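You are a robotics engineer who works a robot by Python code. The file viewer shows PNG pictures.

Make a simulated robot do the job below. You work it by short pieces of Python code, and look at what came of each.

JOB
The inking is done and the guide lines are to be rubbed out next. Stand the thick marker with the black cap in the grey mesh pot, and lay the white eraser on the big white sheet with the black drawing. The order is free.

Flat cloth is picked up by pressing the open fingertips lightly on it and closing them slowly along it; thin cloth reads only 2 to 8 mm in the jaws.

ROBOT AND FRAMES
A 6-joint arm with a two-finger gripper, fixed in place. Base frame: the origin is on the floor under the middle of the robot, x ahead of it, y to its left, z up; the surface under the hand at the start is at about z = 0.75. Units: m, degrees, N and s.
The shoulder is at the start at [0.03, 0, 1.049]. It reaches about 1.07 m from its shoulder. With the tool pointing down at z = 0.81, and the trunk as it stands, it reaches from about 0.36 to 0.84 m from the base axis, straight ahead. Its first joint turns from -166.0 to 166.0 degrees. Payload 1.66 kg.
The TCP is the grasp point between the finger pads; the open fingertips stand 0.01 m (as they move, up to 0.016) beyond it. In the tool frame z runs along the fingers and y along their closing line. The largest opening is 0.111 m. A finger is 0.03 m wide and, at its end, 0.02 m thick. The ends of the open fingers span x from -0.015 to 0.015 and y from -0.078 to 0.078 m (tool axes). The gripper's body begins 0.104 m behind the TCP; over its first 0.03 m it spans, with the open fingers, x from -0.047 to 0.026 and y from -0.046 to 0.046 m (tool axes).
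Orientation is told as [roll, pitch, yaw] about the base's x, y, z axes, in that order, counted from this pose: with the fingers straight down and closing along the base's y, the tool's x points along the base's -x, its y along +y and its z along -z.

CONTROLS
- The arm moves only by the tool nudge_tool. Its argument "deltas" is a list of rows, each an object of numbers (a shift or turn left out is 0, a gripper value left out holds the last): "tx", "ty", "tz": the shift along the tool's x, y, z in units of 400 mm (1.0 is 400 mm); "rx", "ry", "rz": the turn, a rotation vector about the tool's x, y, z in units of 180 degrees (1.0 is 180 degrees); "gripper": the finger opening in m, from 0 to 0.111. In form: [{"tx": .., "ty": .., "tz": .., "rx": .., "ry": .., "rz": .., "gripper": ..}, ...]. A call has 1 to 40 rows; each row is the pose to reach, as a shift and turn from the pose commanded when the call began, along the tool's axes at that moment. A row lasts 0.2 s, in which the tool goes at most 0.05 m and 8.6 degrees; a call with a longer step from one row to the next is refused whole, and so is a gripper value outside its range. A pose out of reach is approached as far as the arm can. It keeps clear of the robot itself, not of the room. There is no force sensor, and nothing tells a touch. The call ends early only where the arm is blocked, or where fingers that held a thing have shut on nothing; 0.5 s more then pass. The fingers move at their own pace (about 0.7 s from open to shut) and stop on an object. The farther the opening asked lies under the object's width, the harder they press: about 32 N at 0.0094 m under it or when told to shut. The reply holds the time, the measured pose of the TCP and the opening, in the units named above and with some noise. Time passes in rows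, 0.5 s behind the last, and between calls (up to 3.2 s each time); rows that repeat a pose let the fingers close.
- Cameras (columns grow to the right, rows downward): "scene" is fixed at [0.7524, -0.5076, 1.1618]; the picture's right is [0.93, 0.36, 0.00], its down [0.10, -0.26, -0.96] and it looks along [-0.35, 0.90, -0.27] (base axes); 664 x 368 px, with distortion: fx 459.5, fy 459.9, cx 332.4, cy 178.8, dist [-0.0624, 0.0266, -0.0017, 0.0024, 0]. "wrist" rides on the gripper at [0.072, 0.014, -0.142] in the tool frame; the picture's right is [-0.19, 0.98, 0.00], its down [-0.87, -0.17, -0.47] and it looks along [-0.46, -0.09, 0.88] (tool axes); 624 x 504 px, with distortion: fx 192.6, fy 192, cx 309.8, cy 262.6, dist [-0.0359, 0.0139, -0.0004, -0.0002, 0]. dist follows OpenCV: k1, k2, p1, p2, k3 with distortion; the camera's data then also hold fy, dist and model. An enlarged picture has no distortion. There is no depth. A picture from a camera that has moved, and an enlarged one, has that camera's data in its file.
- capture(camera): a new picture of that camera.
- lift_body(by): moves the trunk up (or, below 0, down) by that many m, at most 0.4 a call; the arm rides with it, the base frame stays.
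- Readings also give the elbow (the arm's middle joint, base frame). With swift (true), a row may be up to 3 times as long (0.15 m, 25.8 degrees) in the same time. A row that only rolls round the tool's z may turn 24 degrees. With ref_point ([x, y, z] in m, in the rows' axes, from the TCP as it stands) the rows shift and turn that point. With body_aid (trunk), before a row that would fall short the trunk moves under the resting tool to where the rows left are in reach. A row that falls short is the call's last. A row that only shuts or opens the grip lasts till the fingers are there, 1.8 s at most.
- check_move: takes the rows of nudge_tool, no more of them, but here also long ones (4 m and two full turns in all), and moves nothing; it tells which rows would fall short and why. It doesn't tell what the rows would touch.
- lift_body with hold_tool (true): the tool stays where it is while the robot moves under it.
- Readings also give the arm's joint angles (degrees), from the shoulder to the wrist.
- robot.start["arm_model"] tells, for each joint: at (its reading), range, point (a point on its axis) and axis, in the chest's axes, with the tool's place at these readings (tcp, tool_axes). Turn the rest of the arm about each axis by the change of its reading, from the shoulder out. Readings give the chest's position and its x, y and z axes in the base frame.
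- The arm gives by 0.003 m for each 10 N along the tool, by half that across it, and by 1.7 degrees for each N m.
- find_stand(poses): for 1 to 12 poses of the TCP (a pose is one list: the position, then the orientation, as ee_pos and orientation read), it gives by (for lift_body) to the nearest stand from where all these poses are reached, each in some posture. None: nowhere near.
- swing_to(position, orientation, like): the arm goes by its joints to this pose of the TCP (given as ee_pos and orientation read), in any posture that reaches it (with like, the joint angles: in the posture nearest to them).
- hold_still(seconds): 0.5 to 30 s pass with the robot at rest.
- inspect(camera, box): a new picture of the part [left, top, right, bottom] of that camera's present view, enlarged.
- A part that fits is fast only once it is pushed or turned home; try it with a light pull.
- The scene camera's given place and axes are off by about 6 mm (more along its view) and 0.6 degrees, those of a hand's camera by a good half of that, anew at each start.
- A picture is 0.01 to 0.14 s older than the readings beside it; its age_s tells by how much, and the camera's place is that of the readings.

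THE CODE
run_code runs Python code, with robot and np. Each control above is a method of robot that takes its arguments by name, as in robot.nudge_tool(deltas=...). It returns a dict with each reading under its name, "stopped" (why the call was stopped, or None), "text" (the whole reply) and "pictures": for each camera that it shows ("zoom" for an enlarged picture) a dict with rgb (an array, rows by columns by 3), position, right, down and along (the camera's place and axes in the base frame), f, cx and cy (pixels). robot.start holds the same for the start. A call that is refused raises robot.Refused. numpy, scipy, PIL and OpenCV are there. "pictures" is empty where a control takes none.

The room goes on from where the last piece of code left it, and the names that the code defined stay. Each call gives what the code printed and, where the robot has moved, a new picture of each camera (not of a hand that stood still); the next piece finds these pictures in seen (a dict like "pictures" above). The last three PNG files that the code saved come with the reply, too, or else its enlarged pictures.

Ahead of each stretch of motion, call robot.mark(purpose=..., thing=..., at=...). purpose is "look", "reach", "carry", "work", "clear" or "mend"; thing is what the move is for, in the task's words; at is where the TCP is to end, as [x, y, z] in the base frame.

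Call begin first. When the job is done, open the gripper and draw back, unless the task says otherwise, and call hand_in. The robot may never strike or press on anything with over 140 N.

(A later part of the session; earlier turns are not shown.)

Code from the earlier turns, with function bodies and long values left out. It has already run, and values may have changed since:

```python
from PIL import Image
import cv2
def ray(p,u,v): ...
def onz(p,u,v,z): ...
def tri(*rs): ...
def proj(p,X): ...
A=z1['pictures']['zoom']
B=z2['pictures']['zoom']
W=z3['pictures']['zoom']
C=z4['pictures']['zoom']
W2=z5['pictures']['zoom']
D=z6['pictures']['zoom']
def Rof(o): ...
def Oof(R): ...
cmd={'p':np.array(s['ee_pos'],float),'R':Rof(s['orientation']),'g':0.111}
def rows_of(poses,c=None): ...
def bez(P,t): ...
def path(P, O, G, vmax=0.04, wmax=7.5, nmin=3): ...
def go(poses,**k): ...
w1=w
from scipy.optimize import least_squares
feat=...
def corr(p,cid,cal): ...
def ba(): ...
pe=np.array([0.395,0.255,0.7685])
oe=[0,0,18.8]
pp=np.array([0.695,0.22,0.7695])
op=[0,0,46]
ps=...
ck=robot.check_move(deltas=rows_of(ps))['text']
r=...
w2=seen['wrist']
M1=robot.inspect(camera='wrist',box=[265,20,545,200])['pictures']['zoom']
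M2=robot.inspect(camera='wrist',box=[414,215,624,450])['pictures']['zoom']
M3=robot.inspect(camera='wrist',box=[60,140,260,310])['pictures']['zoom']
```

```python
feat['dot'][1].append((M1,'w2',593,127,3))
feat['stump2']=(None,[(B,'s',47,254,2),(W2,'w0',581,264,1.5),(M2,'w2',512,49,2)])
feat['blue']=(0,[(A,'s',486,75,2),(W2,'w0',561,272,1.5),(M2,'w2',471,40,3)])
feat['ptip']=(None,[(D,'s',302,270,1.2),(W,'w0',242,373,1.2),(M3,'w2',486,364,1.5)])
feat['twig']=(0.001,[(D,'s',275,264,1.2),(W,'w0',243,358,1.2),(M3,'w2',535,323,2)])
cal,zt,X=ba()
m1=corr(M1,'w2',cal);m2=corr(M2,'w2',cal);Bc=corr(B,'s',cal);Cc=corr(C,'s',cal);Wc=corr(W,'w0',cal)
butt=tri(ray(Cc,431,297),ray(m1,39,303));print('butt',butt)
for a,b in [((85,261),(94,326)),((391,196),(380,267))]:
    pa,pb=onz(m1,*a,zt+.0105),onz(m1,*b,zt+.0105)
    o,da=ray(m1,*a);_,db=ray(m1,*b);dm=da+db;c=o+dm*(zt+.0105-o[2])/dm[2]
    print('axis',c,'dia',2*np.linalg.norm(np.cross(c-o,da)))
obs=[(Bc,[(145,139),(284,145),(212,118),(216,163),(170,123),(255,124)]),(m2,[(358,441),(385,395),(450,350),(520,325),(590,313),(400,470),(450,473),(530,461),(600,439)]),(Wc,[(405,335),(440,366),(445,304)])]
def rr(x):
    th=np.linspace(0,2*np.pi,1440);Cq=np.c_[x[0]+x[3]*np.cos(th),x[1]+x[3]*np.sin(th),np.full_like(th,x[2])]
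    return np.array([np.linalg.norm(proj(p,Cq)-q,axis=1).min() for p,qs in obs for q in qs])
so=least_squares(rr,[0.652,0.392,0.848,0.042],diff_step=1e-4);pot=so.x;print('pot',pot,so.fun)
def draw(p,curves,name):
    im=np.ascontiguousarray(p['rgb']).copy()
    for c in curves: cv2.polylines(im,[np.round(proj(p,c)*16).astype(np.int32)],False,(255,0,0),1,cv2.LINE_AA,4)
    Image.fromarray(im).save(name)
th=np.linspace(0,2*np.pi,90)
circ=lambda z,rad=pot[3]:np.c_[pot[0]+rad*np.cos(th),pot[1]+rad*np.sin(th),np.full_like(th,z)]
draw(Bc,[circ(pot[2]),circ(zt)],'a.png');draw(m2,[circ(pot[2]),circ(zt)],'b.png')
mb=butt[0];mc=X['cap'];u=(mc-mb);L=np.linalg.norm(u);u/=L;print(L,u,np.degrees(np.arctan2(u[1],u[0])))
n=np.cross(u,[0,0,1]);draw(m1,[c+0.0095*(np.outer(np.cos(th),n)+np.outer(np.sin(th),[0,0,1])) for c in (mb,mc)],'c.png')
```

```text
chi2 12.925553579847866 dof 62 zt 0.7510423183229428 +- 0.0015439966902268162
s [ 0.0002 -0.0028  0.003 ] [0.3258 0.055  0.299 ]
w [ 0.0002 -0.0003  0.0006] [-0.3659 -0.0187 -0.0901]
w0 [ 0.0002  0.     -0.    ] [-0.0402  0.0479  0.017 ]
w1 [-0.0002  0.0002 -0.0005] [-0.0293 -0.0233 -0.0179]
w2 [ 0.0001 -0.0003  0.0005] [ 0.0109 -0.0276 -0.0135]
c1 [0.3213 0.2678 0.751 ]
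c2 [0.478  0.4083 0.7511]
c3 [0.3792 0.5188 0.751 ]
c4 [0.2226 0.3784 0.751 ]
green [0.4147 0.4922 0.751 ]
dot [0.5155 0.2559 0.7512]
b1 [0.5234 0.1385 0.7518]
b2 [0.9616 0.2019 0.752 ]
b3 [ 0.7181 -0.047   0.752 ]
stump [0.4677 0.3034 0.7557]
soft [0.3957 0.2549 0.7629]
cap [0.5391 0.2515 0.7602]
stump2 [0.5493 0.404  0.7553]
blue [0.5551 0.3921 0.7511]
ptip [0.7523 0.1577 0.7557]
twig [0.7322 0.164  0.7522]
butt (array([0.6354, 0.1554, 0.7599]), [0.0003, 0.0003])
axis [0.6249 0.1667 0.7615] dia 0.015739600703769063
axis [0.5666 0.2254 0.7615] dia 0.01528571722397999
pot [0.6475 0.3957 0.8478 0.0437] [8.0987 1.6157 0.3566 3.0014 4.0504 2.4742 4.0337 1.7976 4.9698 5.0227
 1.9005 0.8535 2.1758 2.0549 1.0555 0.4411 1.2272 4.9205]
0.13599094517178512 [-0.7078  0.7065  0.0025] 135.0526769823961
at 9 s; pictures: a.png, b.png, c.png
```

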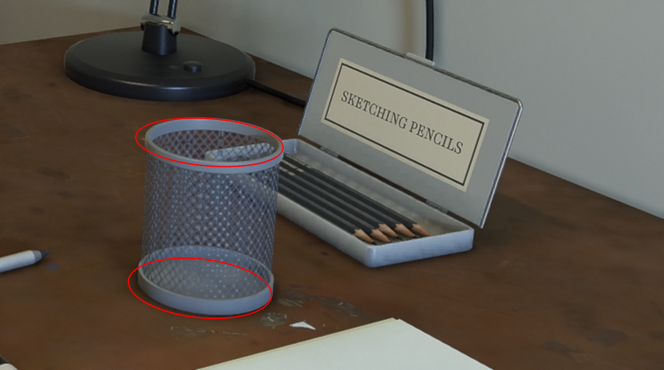

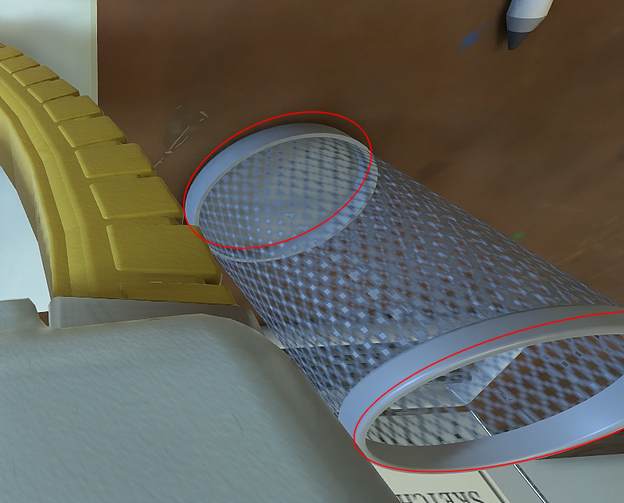

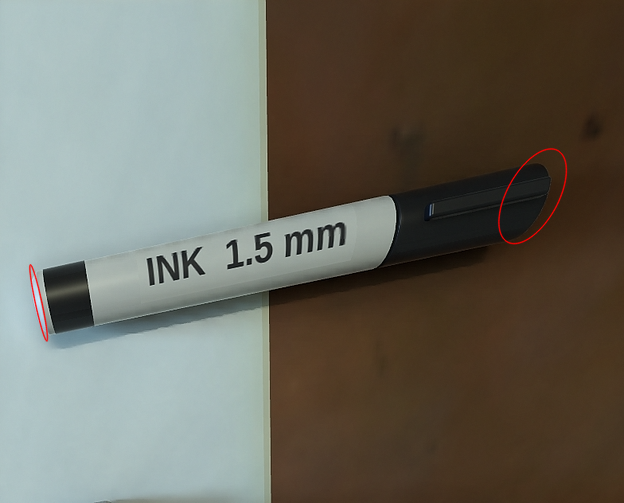

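```python
uh=np.array([-0.7078,0.7064,0]);mc=np.array([0.5398,0.2513,0.7598])
pg=mc-0.018*uh;pg[2]=0.772;og=[0,20,135];Rg=Rof(og)
rel=[(pp,Rof(op),0.045)]
up=[(pp+[0,0,0.008],Rof(op),0.045),(pp+[0,0,0.024],Rof([0,0,48]),0.045)]
pa=path([up[-1][0],pp+[0,0,0.085],pg-0.11*Rg[:,2],pg-0.06*Rg[:,2],pg-0.005*Rg[:,2]],[[0,0,48],[0,5,85],og,og],[0.045],vmax=0.04,wmax=8.3)+[(pg,Rg,0.045)]
print(len(pa));
for p in pa:print(np.round(p[0],3),np.round(Oof(p[1]),1))
opot=[0,-70,75];Rp=Rof(opot)
ck=robot.check_move(deltas=rows_of(rel+up+pa+[(pg+[0,0,0.06],Rg,0.01),([0.58,0.27,0.93],Rof([0,-25,105]),0.01),([0.648,0.383,1.0],Rp,0.01),([0.648,0.383,0.87],Rp,0.01),([0.63,0.31,0.92],Rp,0.01)]))['text'];print(ck)
if 'every row' in ck:
    robot.mark(purpose='clear',thing='white eraser',at=pp.tolist())
    go(rel)
    robot.mark(purpose='reach',thing='thick marker with the black cap',at=pg.tolist())
    r=go(up+pa)
    N1=robot.inspect(camera='scene',box=[335,245,475,325])['pictures']['zoom']
    N2=robot.inspect(camera='wrist',box=[200,110,420,300])['pictures']['zoom']
```

```text
20
[0.694 0.22  0.799] [-0.   0.4 50.6]
[0.692 0.221 0.807] [-0.   0.9 54.4]
[0.686 0.222 0.815] [ 0.   1.7 59.3]
[0.677 0.225 0.824] [ 0.   2.8 65.1]
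[0.664 0.228 0.832] [ 0.   4.1 71.7]
[0.647 0.232 0.84 ] [ 0.   5.6 78.9]
[0.629 0.237 0.845] [ 0.   7.3 86.5]
[0.61  0.241 0.848] [ 0.   9.1 94.2]
[0.592 0.245 0.848] [  0.   11.  101.7]
[0.576 0.248 0.846] [  0.   12.8 108.9]
[0.563 0.25  0.841] [ -0.   14.5 115.4]
[0.554 0.25  0.834] [  0.  16. 121.]
[0.548 0.25  0.825] [  0.   17.3 125.7]
[0.546 0.249 0.816] [  0.   18.3 129.3]
[0.546 0.247 0.806] [  0.   19.1 131.9]
[0.547 0.245 0.797] [  0.   19.6 133.6]
[0.548 0.243 0.788] [  0.   19.9 134.5]
[0.55  0.241 0.782] [  0.   20.  134.9]
[0.551 0.24  0.777] [  0.  20. 135.]
[0.553 0.239 0.772] [  0.  20. 135.]
every row is in reach
time: 9.8
ee_pos: [0.6946, 0.2191, 0.7693]
orientation: [0.1, 0.3, 45.8]
gripper_width: 0.0456
joint angles: [-18.2, 61.1, 0.0, 127.6, 0.0, 90.2, -27.6]
elbow: [0.342, 0.1043, 1.2314]
joints allow a turn about the tool's z of: [200.0, -140.0]
trunk travel left (down, up): [-0.047, 0.543]
chest position: [0.001, -0.0002, 1.0488]
chest axes: [[1.0, 0.0, 0.0], [0.0, 1.0, 0.0], [0.0, 0.0, 1.0]]
cmd [0.695  0.22   0.7695] [ 0.  0. 46.] stopped None
time: 14.6
ee_pos: [0.5521, 0.2382, 0.7708]
orientation: [-0.3, 20.0, 134.8]
gripper_width: 0.0456
joint angles: [-32.9, 47.1, 0.0, 149.5, -19.5, 85.7, -101.3]
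elbow: [0.2597, 0.1486, 1.3043]
joints allow a turn about the tool's z of: [270.0, -70.0]
trunk travel left (down, up): [-0.047, 0.543]
chest position: [0.001, -0.0002, 1.0488]
chest axes: [[1.0, 0.0, 0.0], [0.0, 1.0, 0.0], [0.0, 0.0, 1.0]]
cmd [0.5525 0.2386 0.772 ] [  0.  20. 135.] stopped None
at 15 s; pictures: scene, wrist, 042_zoom.png, 043_zoom.png
```

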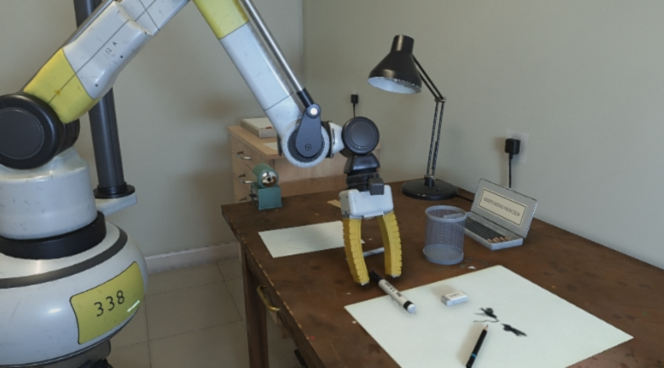

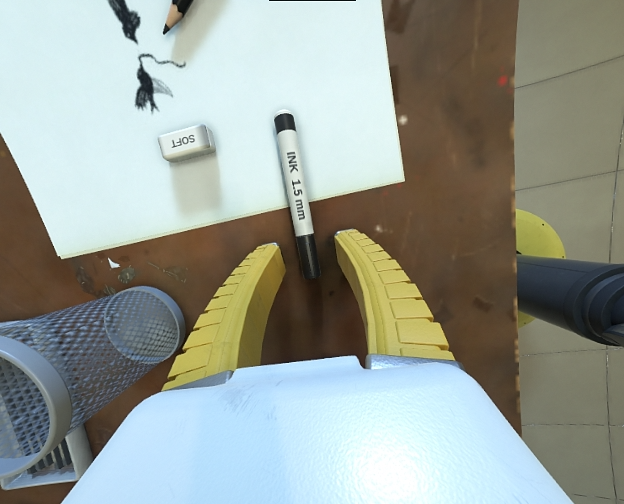

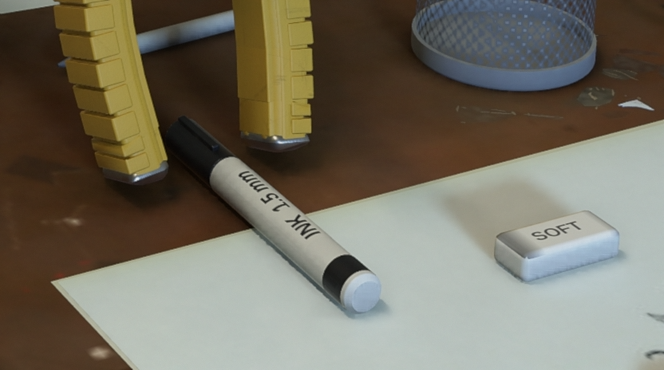

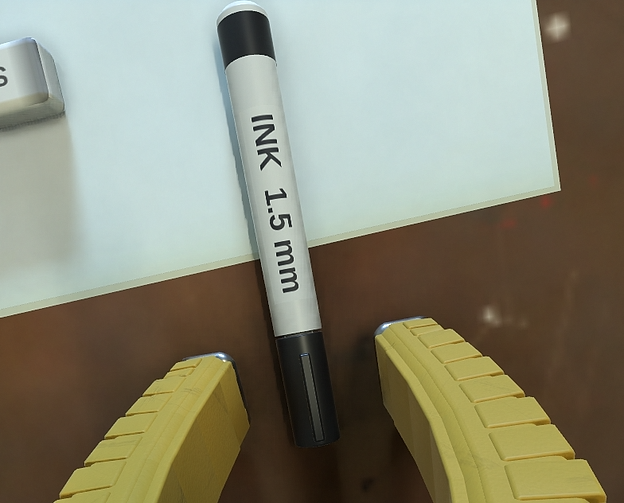

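```python
w3=seen['wrist'];r3=r
N3=robot.inspect(camera='wrist',box=[0,250,230,490])['pictures']['zoom']
feat['b1'][1].append((N2,'w3',560.5,191,1.2))
cal,zt,X=ba()
n1=corr(N1,'s',cal);n2=corr(N2,'w3',cal);n3=corr(N3,'w3',cal)
print('front corner',tri(ray(n1,166,174),ray(n2,380,326)),tri(ray(n1,275,152),ray(n2,230,356)))
print('butt',tri(ray(n1,364,295),ray(n2,241,20)))
m2=corr(M2,'w2',cal);Bc=corr(B,'s',cal);Wc=corr(W,'w0',cal)
obs=[(Bc,obs[0][1]),(m2,obs[1][1]),(Wc,obs[2][1])]
def rr(x): return np.array([np.linalg.norm(onz(p,*q,x[2])[:2]-x[:2])-x[3] for p,qs in obs for q in qs])*1000
so=least_squares(rr,[0.65,0.395,0.848,0.041],x_scale=0.001);pot=so.x;print(pot,so.fun)
draw(Bc,[circ(pot[2],pot[3]),circ(zt,pot[3])],'a.png');draw(n3,[circ(pot[2],pot[3]),circ(zt,pot[3])],'b.png')
Image.fromarray(robot.inspect(camera='scene',box=[340,255,420,300])['pictures']['zoom']['rgb']).save('c.png')
```

```text
chi2 13.177736236892567 dof 64 zt 0.7509390415722595 +- 0.00135656437097231
s [ 0.0005 -0.0027  0.0038] [0.3316 0.0536 0.2923]
w [ 0.0007 -0.      0.0009] [-0.3523 -0.0158 -0.0929]
w0 [ 0.0002 -0.     -0.    ] [-0.0317  0.0471  0.0135]
w1 [-0.0003  0.0002 -0.0005] [-0.0271 -0.025  -0.0198]
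w2 [ 0.     -0.0002  0.0005] [ 0.0043 -0.0347 -0.0137]
w3 [ 0.0001  0.     -0.    ] [-0.0019  0.0101  0.0052]
c1 [0.3215 0.2684 0.7509]
c2 [0.4781 0.4088 0.751 ]
c3 [0.3793 0.5193 0.7509]
c4 [0.2227 0.379  0.7509]
green [0.4148 0.4927 0.7509]
dot [0.5156 0.2565 0.7511]
b1 [0.5236 0.1392 0.7517]
b2 [0.9616 0.2025 0.7519]
b3 [ 0.7181 -0.0463  0.7519]
stump [0.4679 0.304  0.7556]
soft [0.3958 0.2555 0.7628]
cap [0.5392 0.2521 0.7601]
stump2 [0.5493 0.4046 0.7553]
blue [0.5552 0.3927 0.751 ]
ptip [0.7523 0.1583 0.7556]
twig [0.7322 0.1646 0.7521]
front corner (array([0.5467, 0.2081, 0.7648]), [0.0001, 0.0001]) (array([0.5817, 0.2445, 0.7629]), [0.0002, 0.0002])
butt (array([0.6357, 0.1567, 0.76  ]), [0.0004, 0.0004])
[0.65   0.3954 0.8481 0.0428] [-2.6524 -0.4687  1.5275 -4.4468 -4.2936  3.616  -2.5573 -0.7958  3.8872
  4.5928  3.4788 -1.4688  0.1348  1.1604  1.2019  0.0302 -0.3594 -2.5868]
at 15 s; pictures: a.png, b.png, c.png
```

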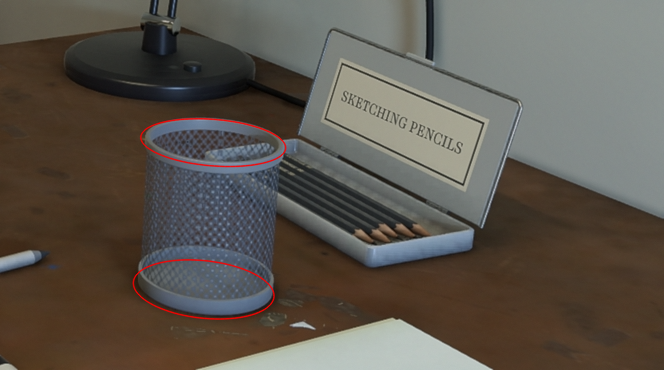

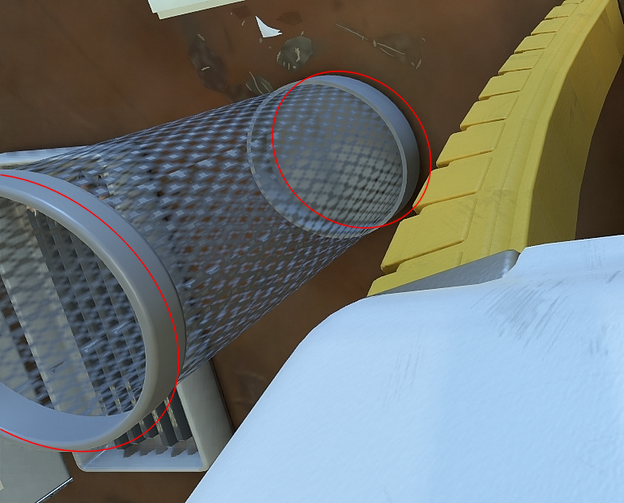

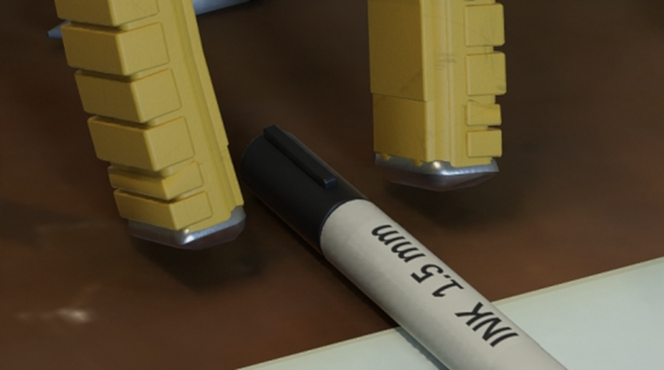

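```python
r=go([(pg,Rg,0.006)])
P1=robot.inspect(camera='scene',box=[335,250,445,320])['pictures']['zoom']
P2=robot.inspect(camera='wrist',box=[200,100,420,290])['pictures']['zoom']
```

```text
time: 15.6
ee_pos: [0.5513, 0.2378, 0.7717]
orientation: [-0.3, 20.0, 134.8]
gripper_width: 0.0108
joint angles: [-32.9, 47.0, 0.0, 149.5, -19.6, 85.7, -101.2]
elbow: [0.259, 0.1486, 1.3062]
joints allow a turn about the tool's z of: [270.0, -70.0]
trunk travel left (down, up): [-0.047, 0.543]
chest position: [0.0009, -0.0002, 1.0488]
chest axes: [[1.0, 0.0, 0.0001], [0.0, 1.0, 0.0], [-0.0001, 0.0, 1.0]]
cmd [0.5525 0.2386 0.772 ] [  0.  20. 135.] stopped None
at 16 s; pictures: scene, wrist, 048_zoom.png, 049_zoom.png
```

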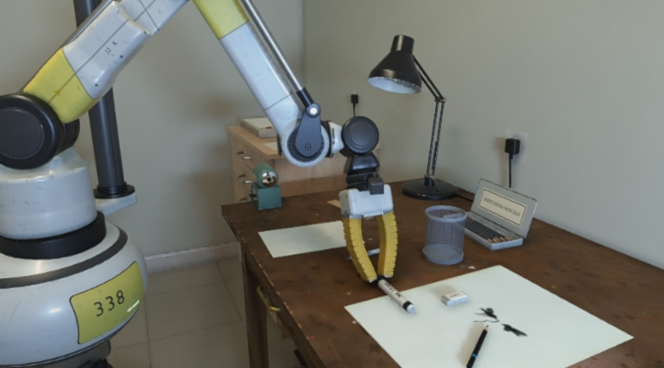

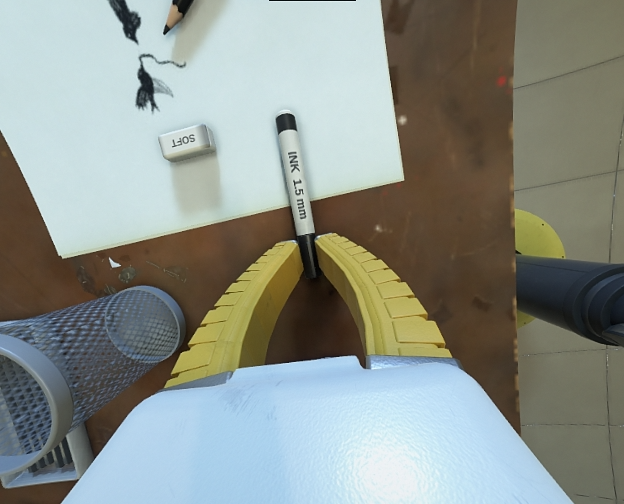

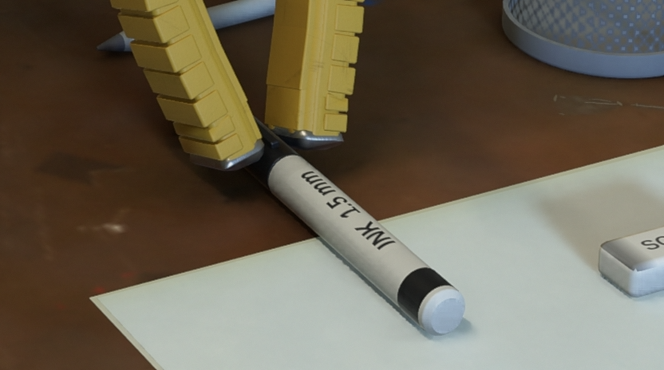

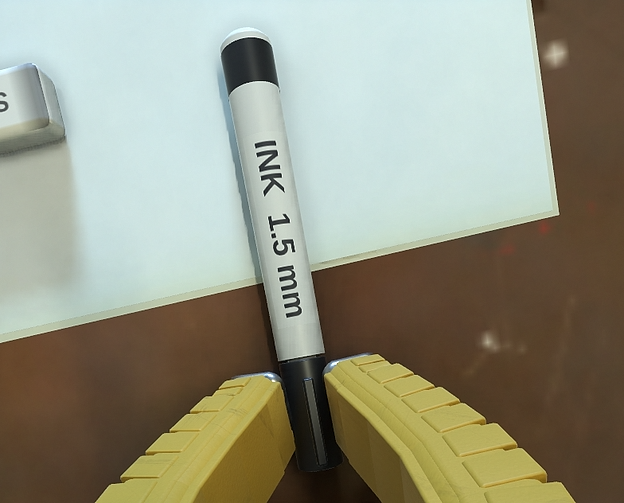

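```python
pm=np.array(r['ee_pos']);Rm=Rof(r['orientation'])
bw=tri(ray(corr(P1,'s',cal),447,313),ray(corr(P2,'w3',cal),245,47))[0];print(bw)
bt=Rm.T@(bw-pm);ct=Rm.T@(mc-pm);print('butt,cap in tool',bt,ct)
pc=np.array([0.651,0.397])
ph=np.r_[pc,0.875]-Rp@bt;print('hover',ph,Rp@(ct-bt))
lift=[(pg+[0,0,h],Rg,0.006) for h in (0.004,0.013,0.028)]
p0=lift[-1][0]
carry=path([p0,p0+[0,0,0.12],[0.575,0.27,1.03],ph+[-0.01,-0.015,0.06],ph],[og,opot],[0.006],vmax=0.035,wmax=7.5)
for p,R,g in carry:
    b=p+R@bt;print(np.round(p,3),np.round(Oof(R)),'butt',np.round(b,3),round(np.linalg.norm(b[:2]-pc),3))
ck=robot.check_move(deltas=rows_of(lift+carry))['text'];print(ck)
if 'every row' in ck:
    robot.mark(purpose='carry',thing='thick marker with the black cap',at=(ph-[0,0,0.118]).tolist())
    r=go(lift)
    Q1=robot.inspect(camera='scene',box=[335,235,455,315])['pictures']['zoom']
    Q2=robot.inspect(camera='wrist',box=[200,100,420,290])['pictures']['zoom']
```

```text
[0.6349 0.1563 0.7595]
butt,cap in tool [ 0.1055 -0.0016  0.0514] [-0.0207 -0.0013  0.0051]
hover [0.6463 0.3857 0.9917] [-0.0003 -0.0002  0.1344]
[0.553 0.239 0.811] [  0.  18. 134.] butt [0.634 0.156 0.794] 0.242
[0.553 0.239 0.825] [  0.  15. 132.] butt [0.631 0.154 0.803] 0.244
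[0.554 0.24  0.843] [  0.  12. 129.] butt [0.627 0.153 0.815] 0.245
[0.555 0.242 0.864] [  0.   8. 127.] butt [0.623 0.154 0.827] 0.244
[0.558 0.246 0.887] [  0.   3. 124.] butt [0.619 0.157 0.841] 0.242
[0.561 0.251 0.91 ] [  0.  -2. 120.] butt [0.615 0.163 0.855] 0.237
[0.566 0.259 0.933] [  0.  -8. 117.] butt [0.611 0.172 0.868] 0.228
[0.572 0.268 0.955] [ -0. -13. 113.] butt [0.609 0.185 0.881] 0.216
[0.579 0.28  0.974] [  0. -19. 109.] butt [0.608 0.202 0.891] 0.2
[0.588 0.293 0.991] [  0. -25. 105.] butt [0.608 0.222 0.9  ] 0.181
[0.597 0.307 1.004] [  0. -31. 101.] butt [0.611 0.244 0.906] 0.158
[0.606 0.321 1.014] [  0. -37.  97.] butt [0.614 0.268 0.909] 0.134
[0.615 0.335 1.019] [ -0. -42.  93.] butt [0.619 0.292 0.91 ] 0.109
[0.623 0.348 1.021] [ -0. -48.  90.] butt [0.624 0.316 0.908] 0.085
[0.63 0.36 1.02] [ -0. -53.  86.] butt [0.63  0.337 0.904] 0.063
[0.636 0.369 1.015] [  0. -58.  83.] butt [0.636 0.356 0.899] 0.044
[0.64  0.376 1.01 ] [ -0. -62.  81.] butt [0.641 0.371 0.892] 0.028
[0.643 0.381 1.003] [  0. -65.  78.] butt [0.645 0.383 0.886] 0.015
[0.645 0.384 0.997] [  0. -68.  76.] butt [0.649 0.392 0.88 ] 0.006
[0.646 0.386 0.992] [  0. -70.  75.] butt [0.651 0.397 0.875] 0.0
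every row is in reach
time: 16.7
ee_pos: [0.5519, 0.238, 0.7994]
orientation: [-0.2, 19.9, 134.7]
gripper_width: 0.0101
joint angles: [-32.8, 43.2, 0.0, 146.1, -19.5, 85.7, -101.3]
elbow: [0.2461, 0.1375, 1.3229]
joints allow a turn about the tool's z of: [270.0, -70.0]
trunk travel left (down, up): [-0.047, 0.543]
chest position: [0.0012, -0.0002, 1.0488]
chest axes: [[1.0, 0.0, -0.0002], [0.0, 1.0, 0.0], [0.0002, 0.0, 1.0]]
cmd [0.5525 0.2386 0.8   ] [  0.  20. 135.] stopped None
at 17 s; pictures: scene, wrist, 053_zoom.png, 054_zoom.png
```

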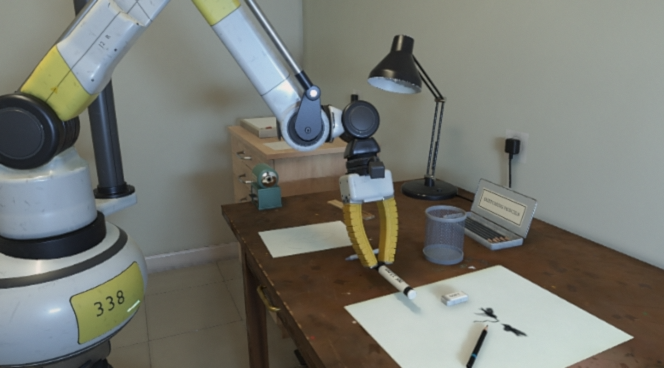

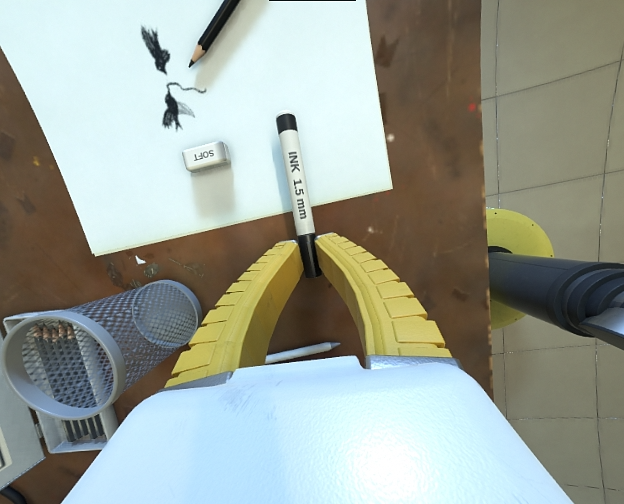

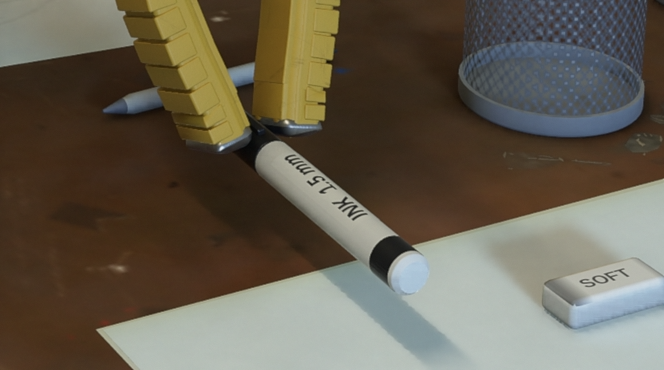

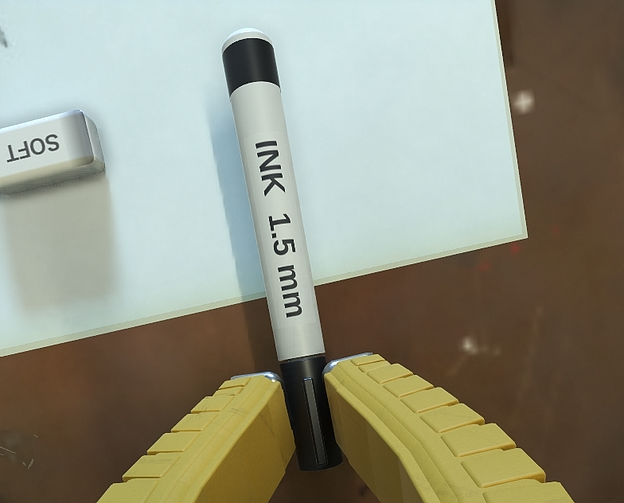

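```python
r=go(carry)
T1=robot.inspect(camera='scene',box=[340,110,560,275])['pictures']['zoom']
T2=robot.inspect(camera='wrist',box=[190,0,420,290])['pictures']['zoom']
pm=np.array(r['ee_pos']);Rm=Rof(r['orientation'])
print(proj(corr(T1,'s',cal),[pm+Rm@bt,pm+Rm@ct]),proj(corr(T2,'w4',cal),[pm+Rm@bt,pm+Rm@ct]))
```

```text
time: 21.1
ee_pos: [0.6457, 0.3838, 0.9912]
orientation: [0.0, -70.3, 75.0]
gripper_width: 0.0101
joint angles: [-15.9, 40.9, 0.0, 138.0, 67.2, 60.9, -78.5]
elbow: [0.2654, 0.0656, 1.3334]
joints allow a turn about the tool's z of: [250.0, -90.0]
trunk travel left (down, up): [-0.047, 0.543]
chest position: [0.0013, -0.0001, 1.0488]
chest axes: [[1.0, 0.0, -0.0003], [0.0, 1.0, -0.0001], [0.0003, 0.0001, 1.0]]
cmd [0.6463 0.3857 0.9917] [  0. -70.  75.] stopped None
[[321.0869 200.7344]
 [329.9293  53.7073]] [[273.4837 199.6005]
 [324.546  479.2846]]
at 21 s; pictures: scene, wrist, 057_zoom.png, 058_zoom.png
```

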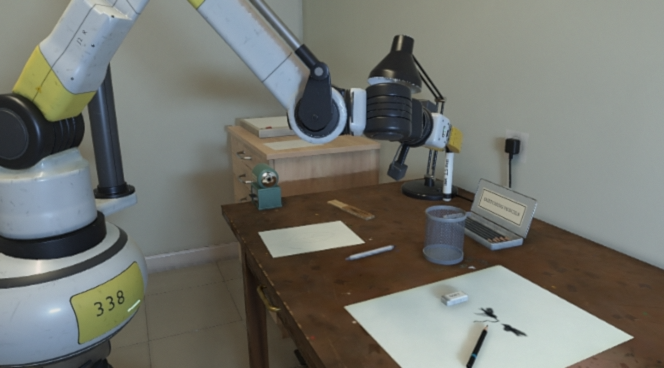

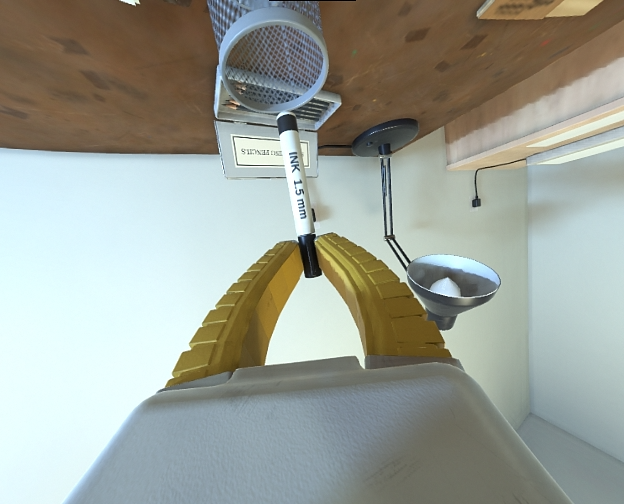

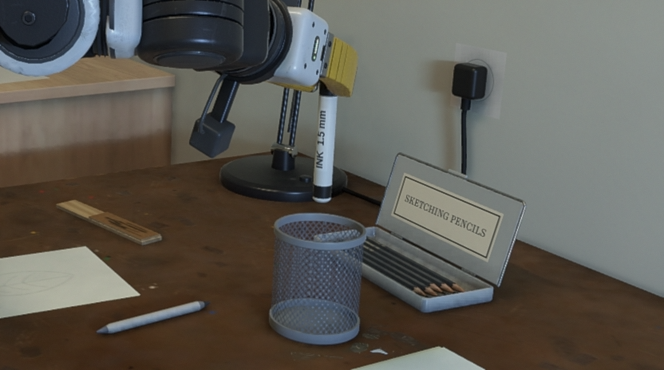

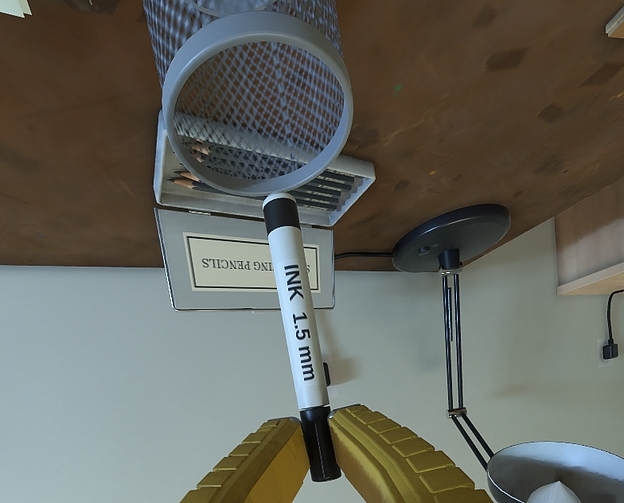

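```python
t1=corr(T1,'s',cal);t2=corr(T2,'w4',cal)
pts=np.array([onz(t2,*q,0.848)[:2] for q in [(163,112),(353,104),(258,27),(258,195),(190,168),(325,168)]])
sol=np.linalg.lstsq(np.c_[2*pts,np.ones(len(pts))],(pts**2).sum(1),rcond=None)[0];print('rim',sol[:2],np.sqrt(sol[2]+sol[:2]@sol[:2]))
b=tri(ray(t1,322,199),ray(t2,278,203));print('butt',b,pm+Rm@bt)
if np.linalg.norm(b[0][:2]-sol[:2])<0.012:
    pd=ph+[0.0005,0.001,-(b[0][2]-0.7560)];print(pd)
    ps=path([ph,pd+[0,0,0.004]],[opot],[0.006],vmax=0.025)+[(pd,Rp,0.006)]
    r=go(ps)
    U1=robot.inspect(camera='scene',box=[370,170,530,275])['pictures']['zoom']
    U2=robot.inspect(camera='wrist',box=[190,70,420,310])['pictures']['zoom']
    U3=robot.inspect(camera='scene',box=[405,228,485,272])['pictures']['zoom']
```

```text
rim [0.6494 0.3948] 0.04088208416543807
butt (array([0.6505, 0.4003, 0.8743]), [0.0005, 0.0005]) [0.6506 0.3957 0.8745]
[0.6468 0.3867 0.8734]
time: 22.9
ee_pos: [0.6459, 0.3854, 0.8734]
orientation: [-0.2, -70.1, 75.3]
gripper_width: 0.0101
joint angles: [-15.9, 55.7, 0.0, 151.0, 67.1, 61.0, -78.5]
elbow: [0.3272, 0.0841, 1.2557]
joints allow a turn about the tool's z of: [250.0, -90.0]
trunk travel left (down, up): [-0.047, 0.543]
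chest position: [0.001, -0.0002, 1.0488]
chest axes: [[1.0, 0.0, 0.0], [0.0, 1.0, 0.0], [0.0, 0.0, 1.0]]
cmd [0.6468 0.3867 0.8734] [  0. -70.  75.] stopped None
at 23 s; pictures: scene, wrist, 061_zoom.png, 062_zoom.png, 063_zoom.png
```

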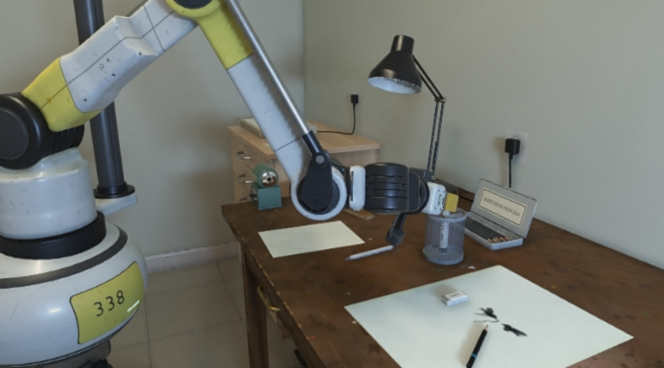

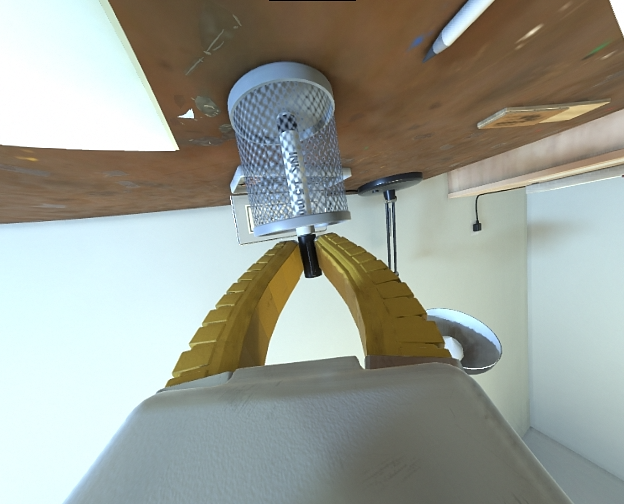

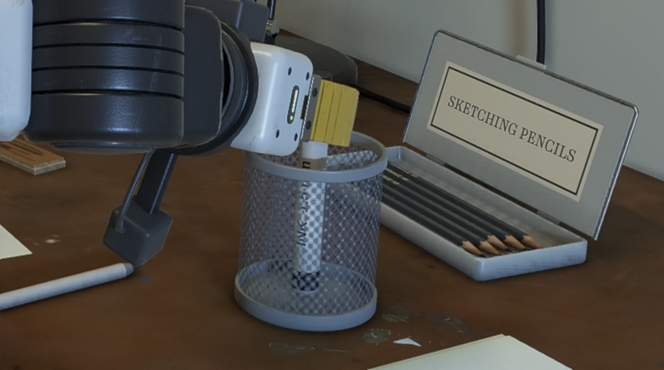

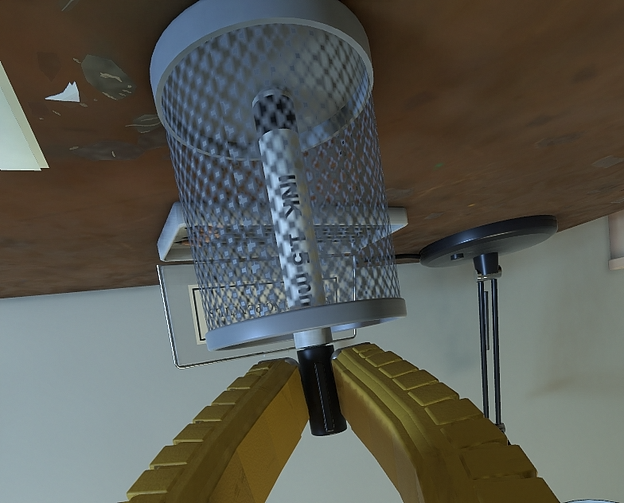

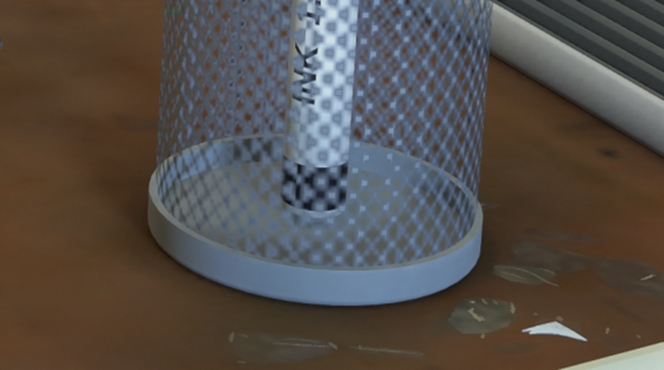

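```python
pf=pd-0.09*Rp[:,2]+[0,0,0.075]
ps=[(pd,Rp,0.045)]+path([pd,pd-0.03*Rp[:,2]+[0,0,0.035],pf],[opot],[0.045,0.05,0.09],vmax=0.03)
ck=robot.check_move(deltas=rows_of(ps))['text'];print(ck)
if 'every row' in ck:
    robot.mark(purpose='clear',thing='thick marker with the black cap',at=pf.tolist())
    r=go(ps)
    V1=robot.inspect(camera='scene',box=[380,175,540,275])['pictures']['zoom']
    V2=robot.inspect(camera='scene',box=[335,220,664,368])['pictures']['zoom']
    V3=robot.inspect(camera='wrist',box=[190,20,400,220])['pictures']['zoom']
```

```text
every row is in reach
time: 25.6
ee_pos: [0.624, 0.3047, 0.9799]
orientation: [0.2, -69.6, 74.7]
gripper_width: 0.0906
joint angles: [-8.3, 38.2, 0.0, 143.3, 68.0, 68.0, -81.4]
elbow: [0.2594, 0.0335, 1.3449]
joints allow a turn about the tool's z of: [250.0, -90.0]
trunk travel left (down, up): [-0.047, 0.543]
chest position: [0.0011, -0.0001, 1.0488]
chest axes: [[1.0, 0.0, -0.0001], [0.0, 1.0, -0.0002], [0.0001, 0.0002, 1.0]]
cmd [0.6249 0.305  0.9792] [  0. -70.  75.] stopped None
at 26 s; pictures: scene, wrist, 067_zoom.png, 068_zoom.png, 069_zoom.png
```

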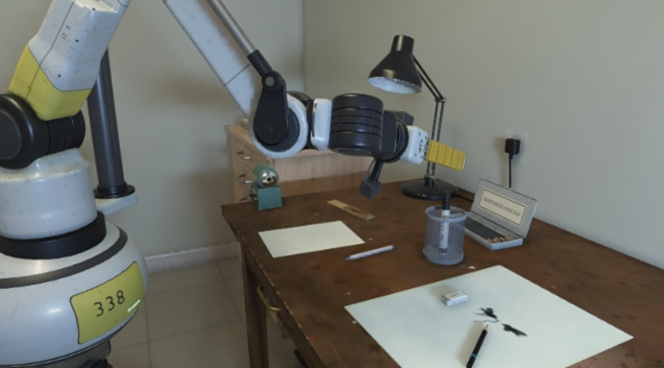

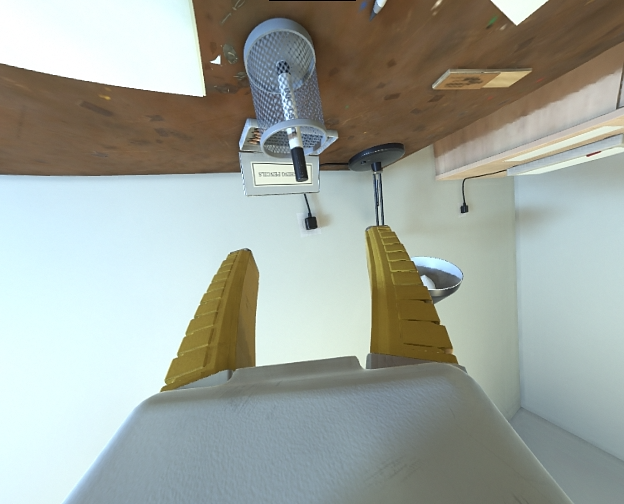

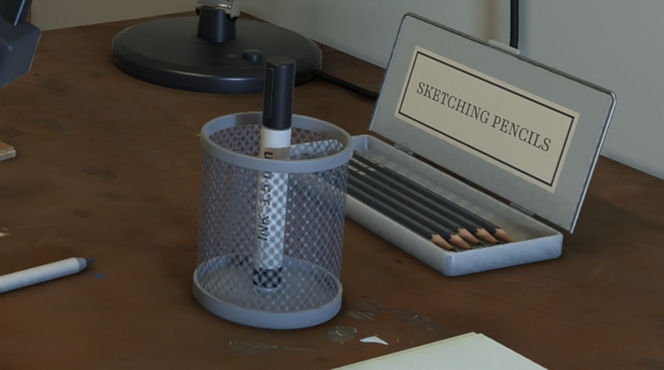

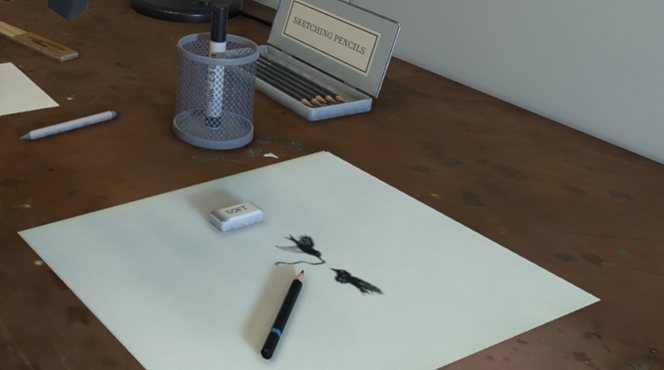

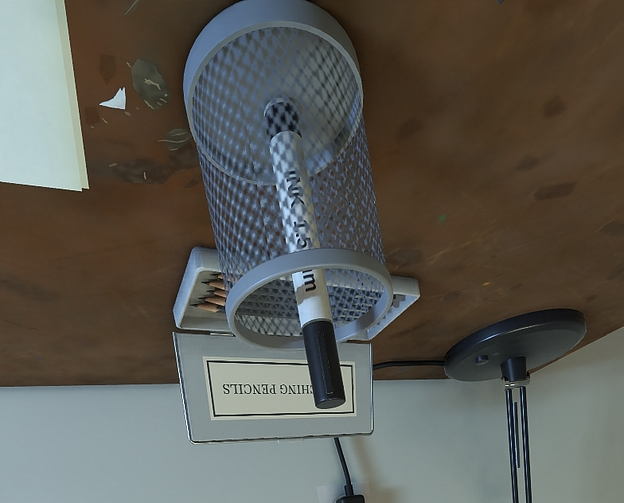

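```python
Image.fromarray(w1['rgb']).crop((0,350,180,504)).resize((900,770),Image.LANCZOS).save('a.png')
Image.fromarray(w2['rgb']).crop((0,200,200,504)).resize((600,912),Image.LANCZOS).save('b.png')
Image.fromarray(np.clip(np.abs(V2['rgb'].astype(int)-D['rgb'].astype(int))*3,0,255).astype(np.uint8)).save('c.png')
```

```text
at 26 s; pictures: a.png, b.png, c.png
```

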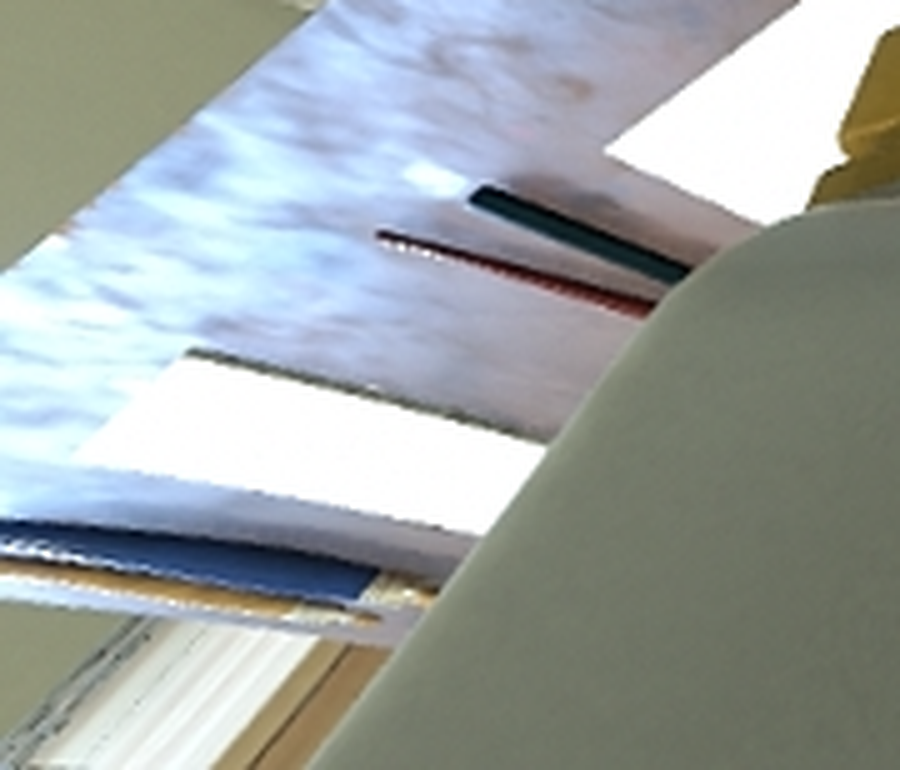

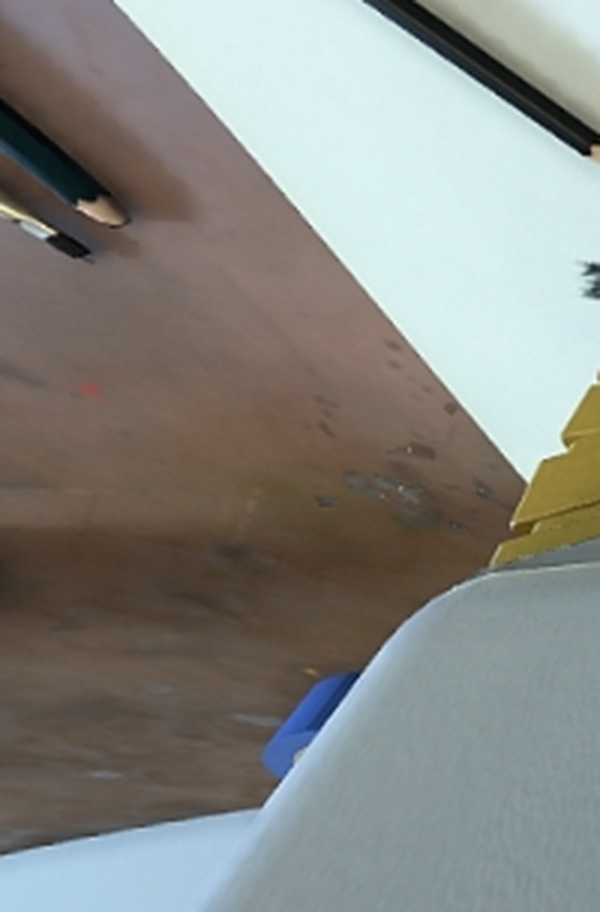

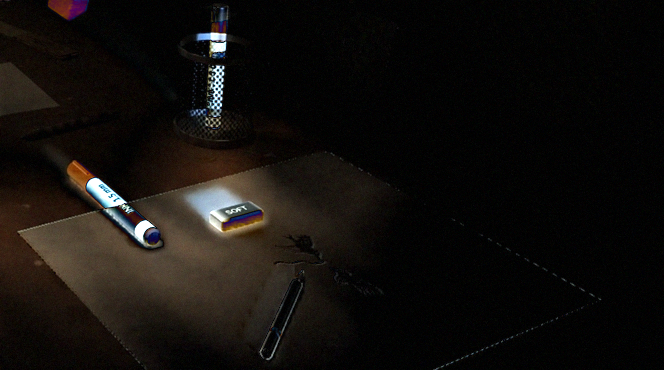

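Request:
hand_in()

```text
Handed in.
```

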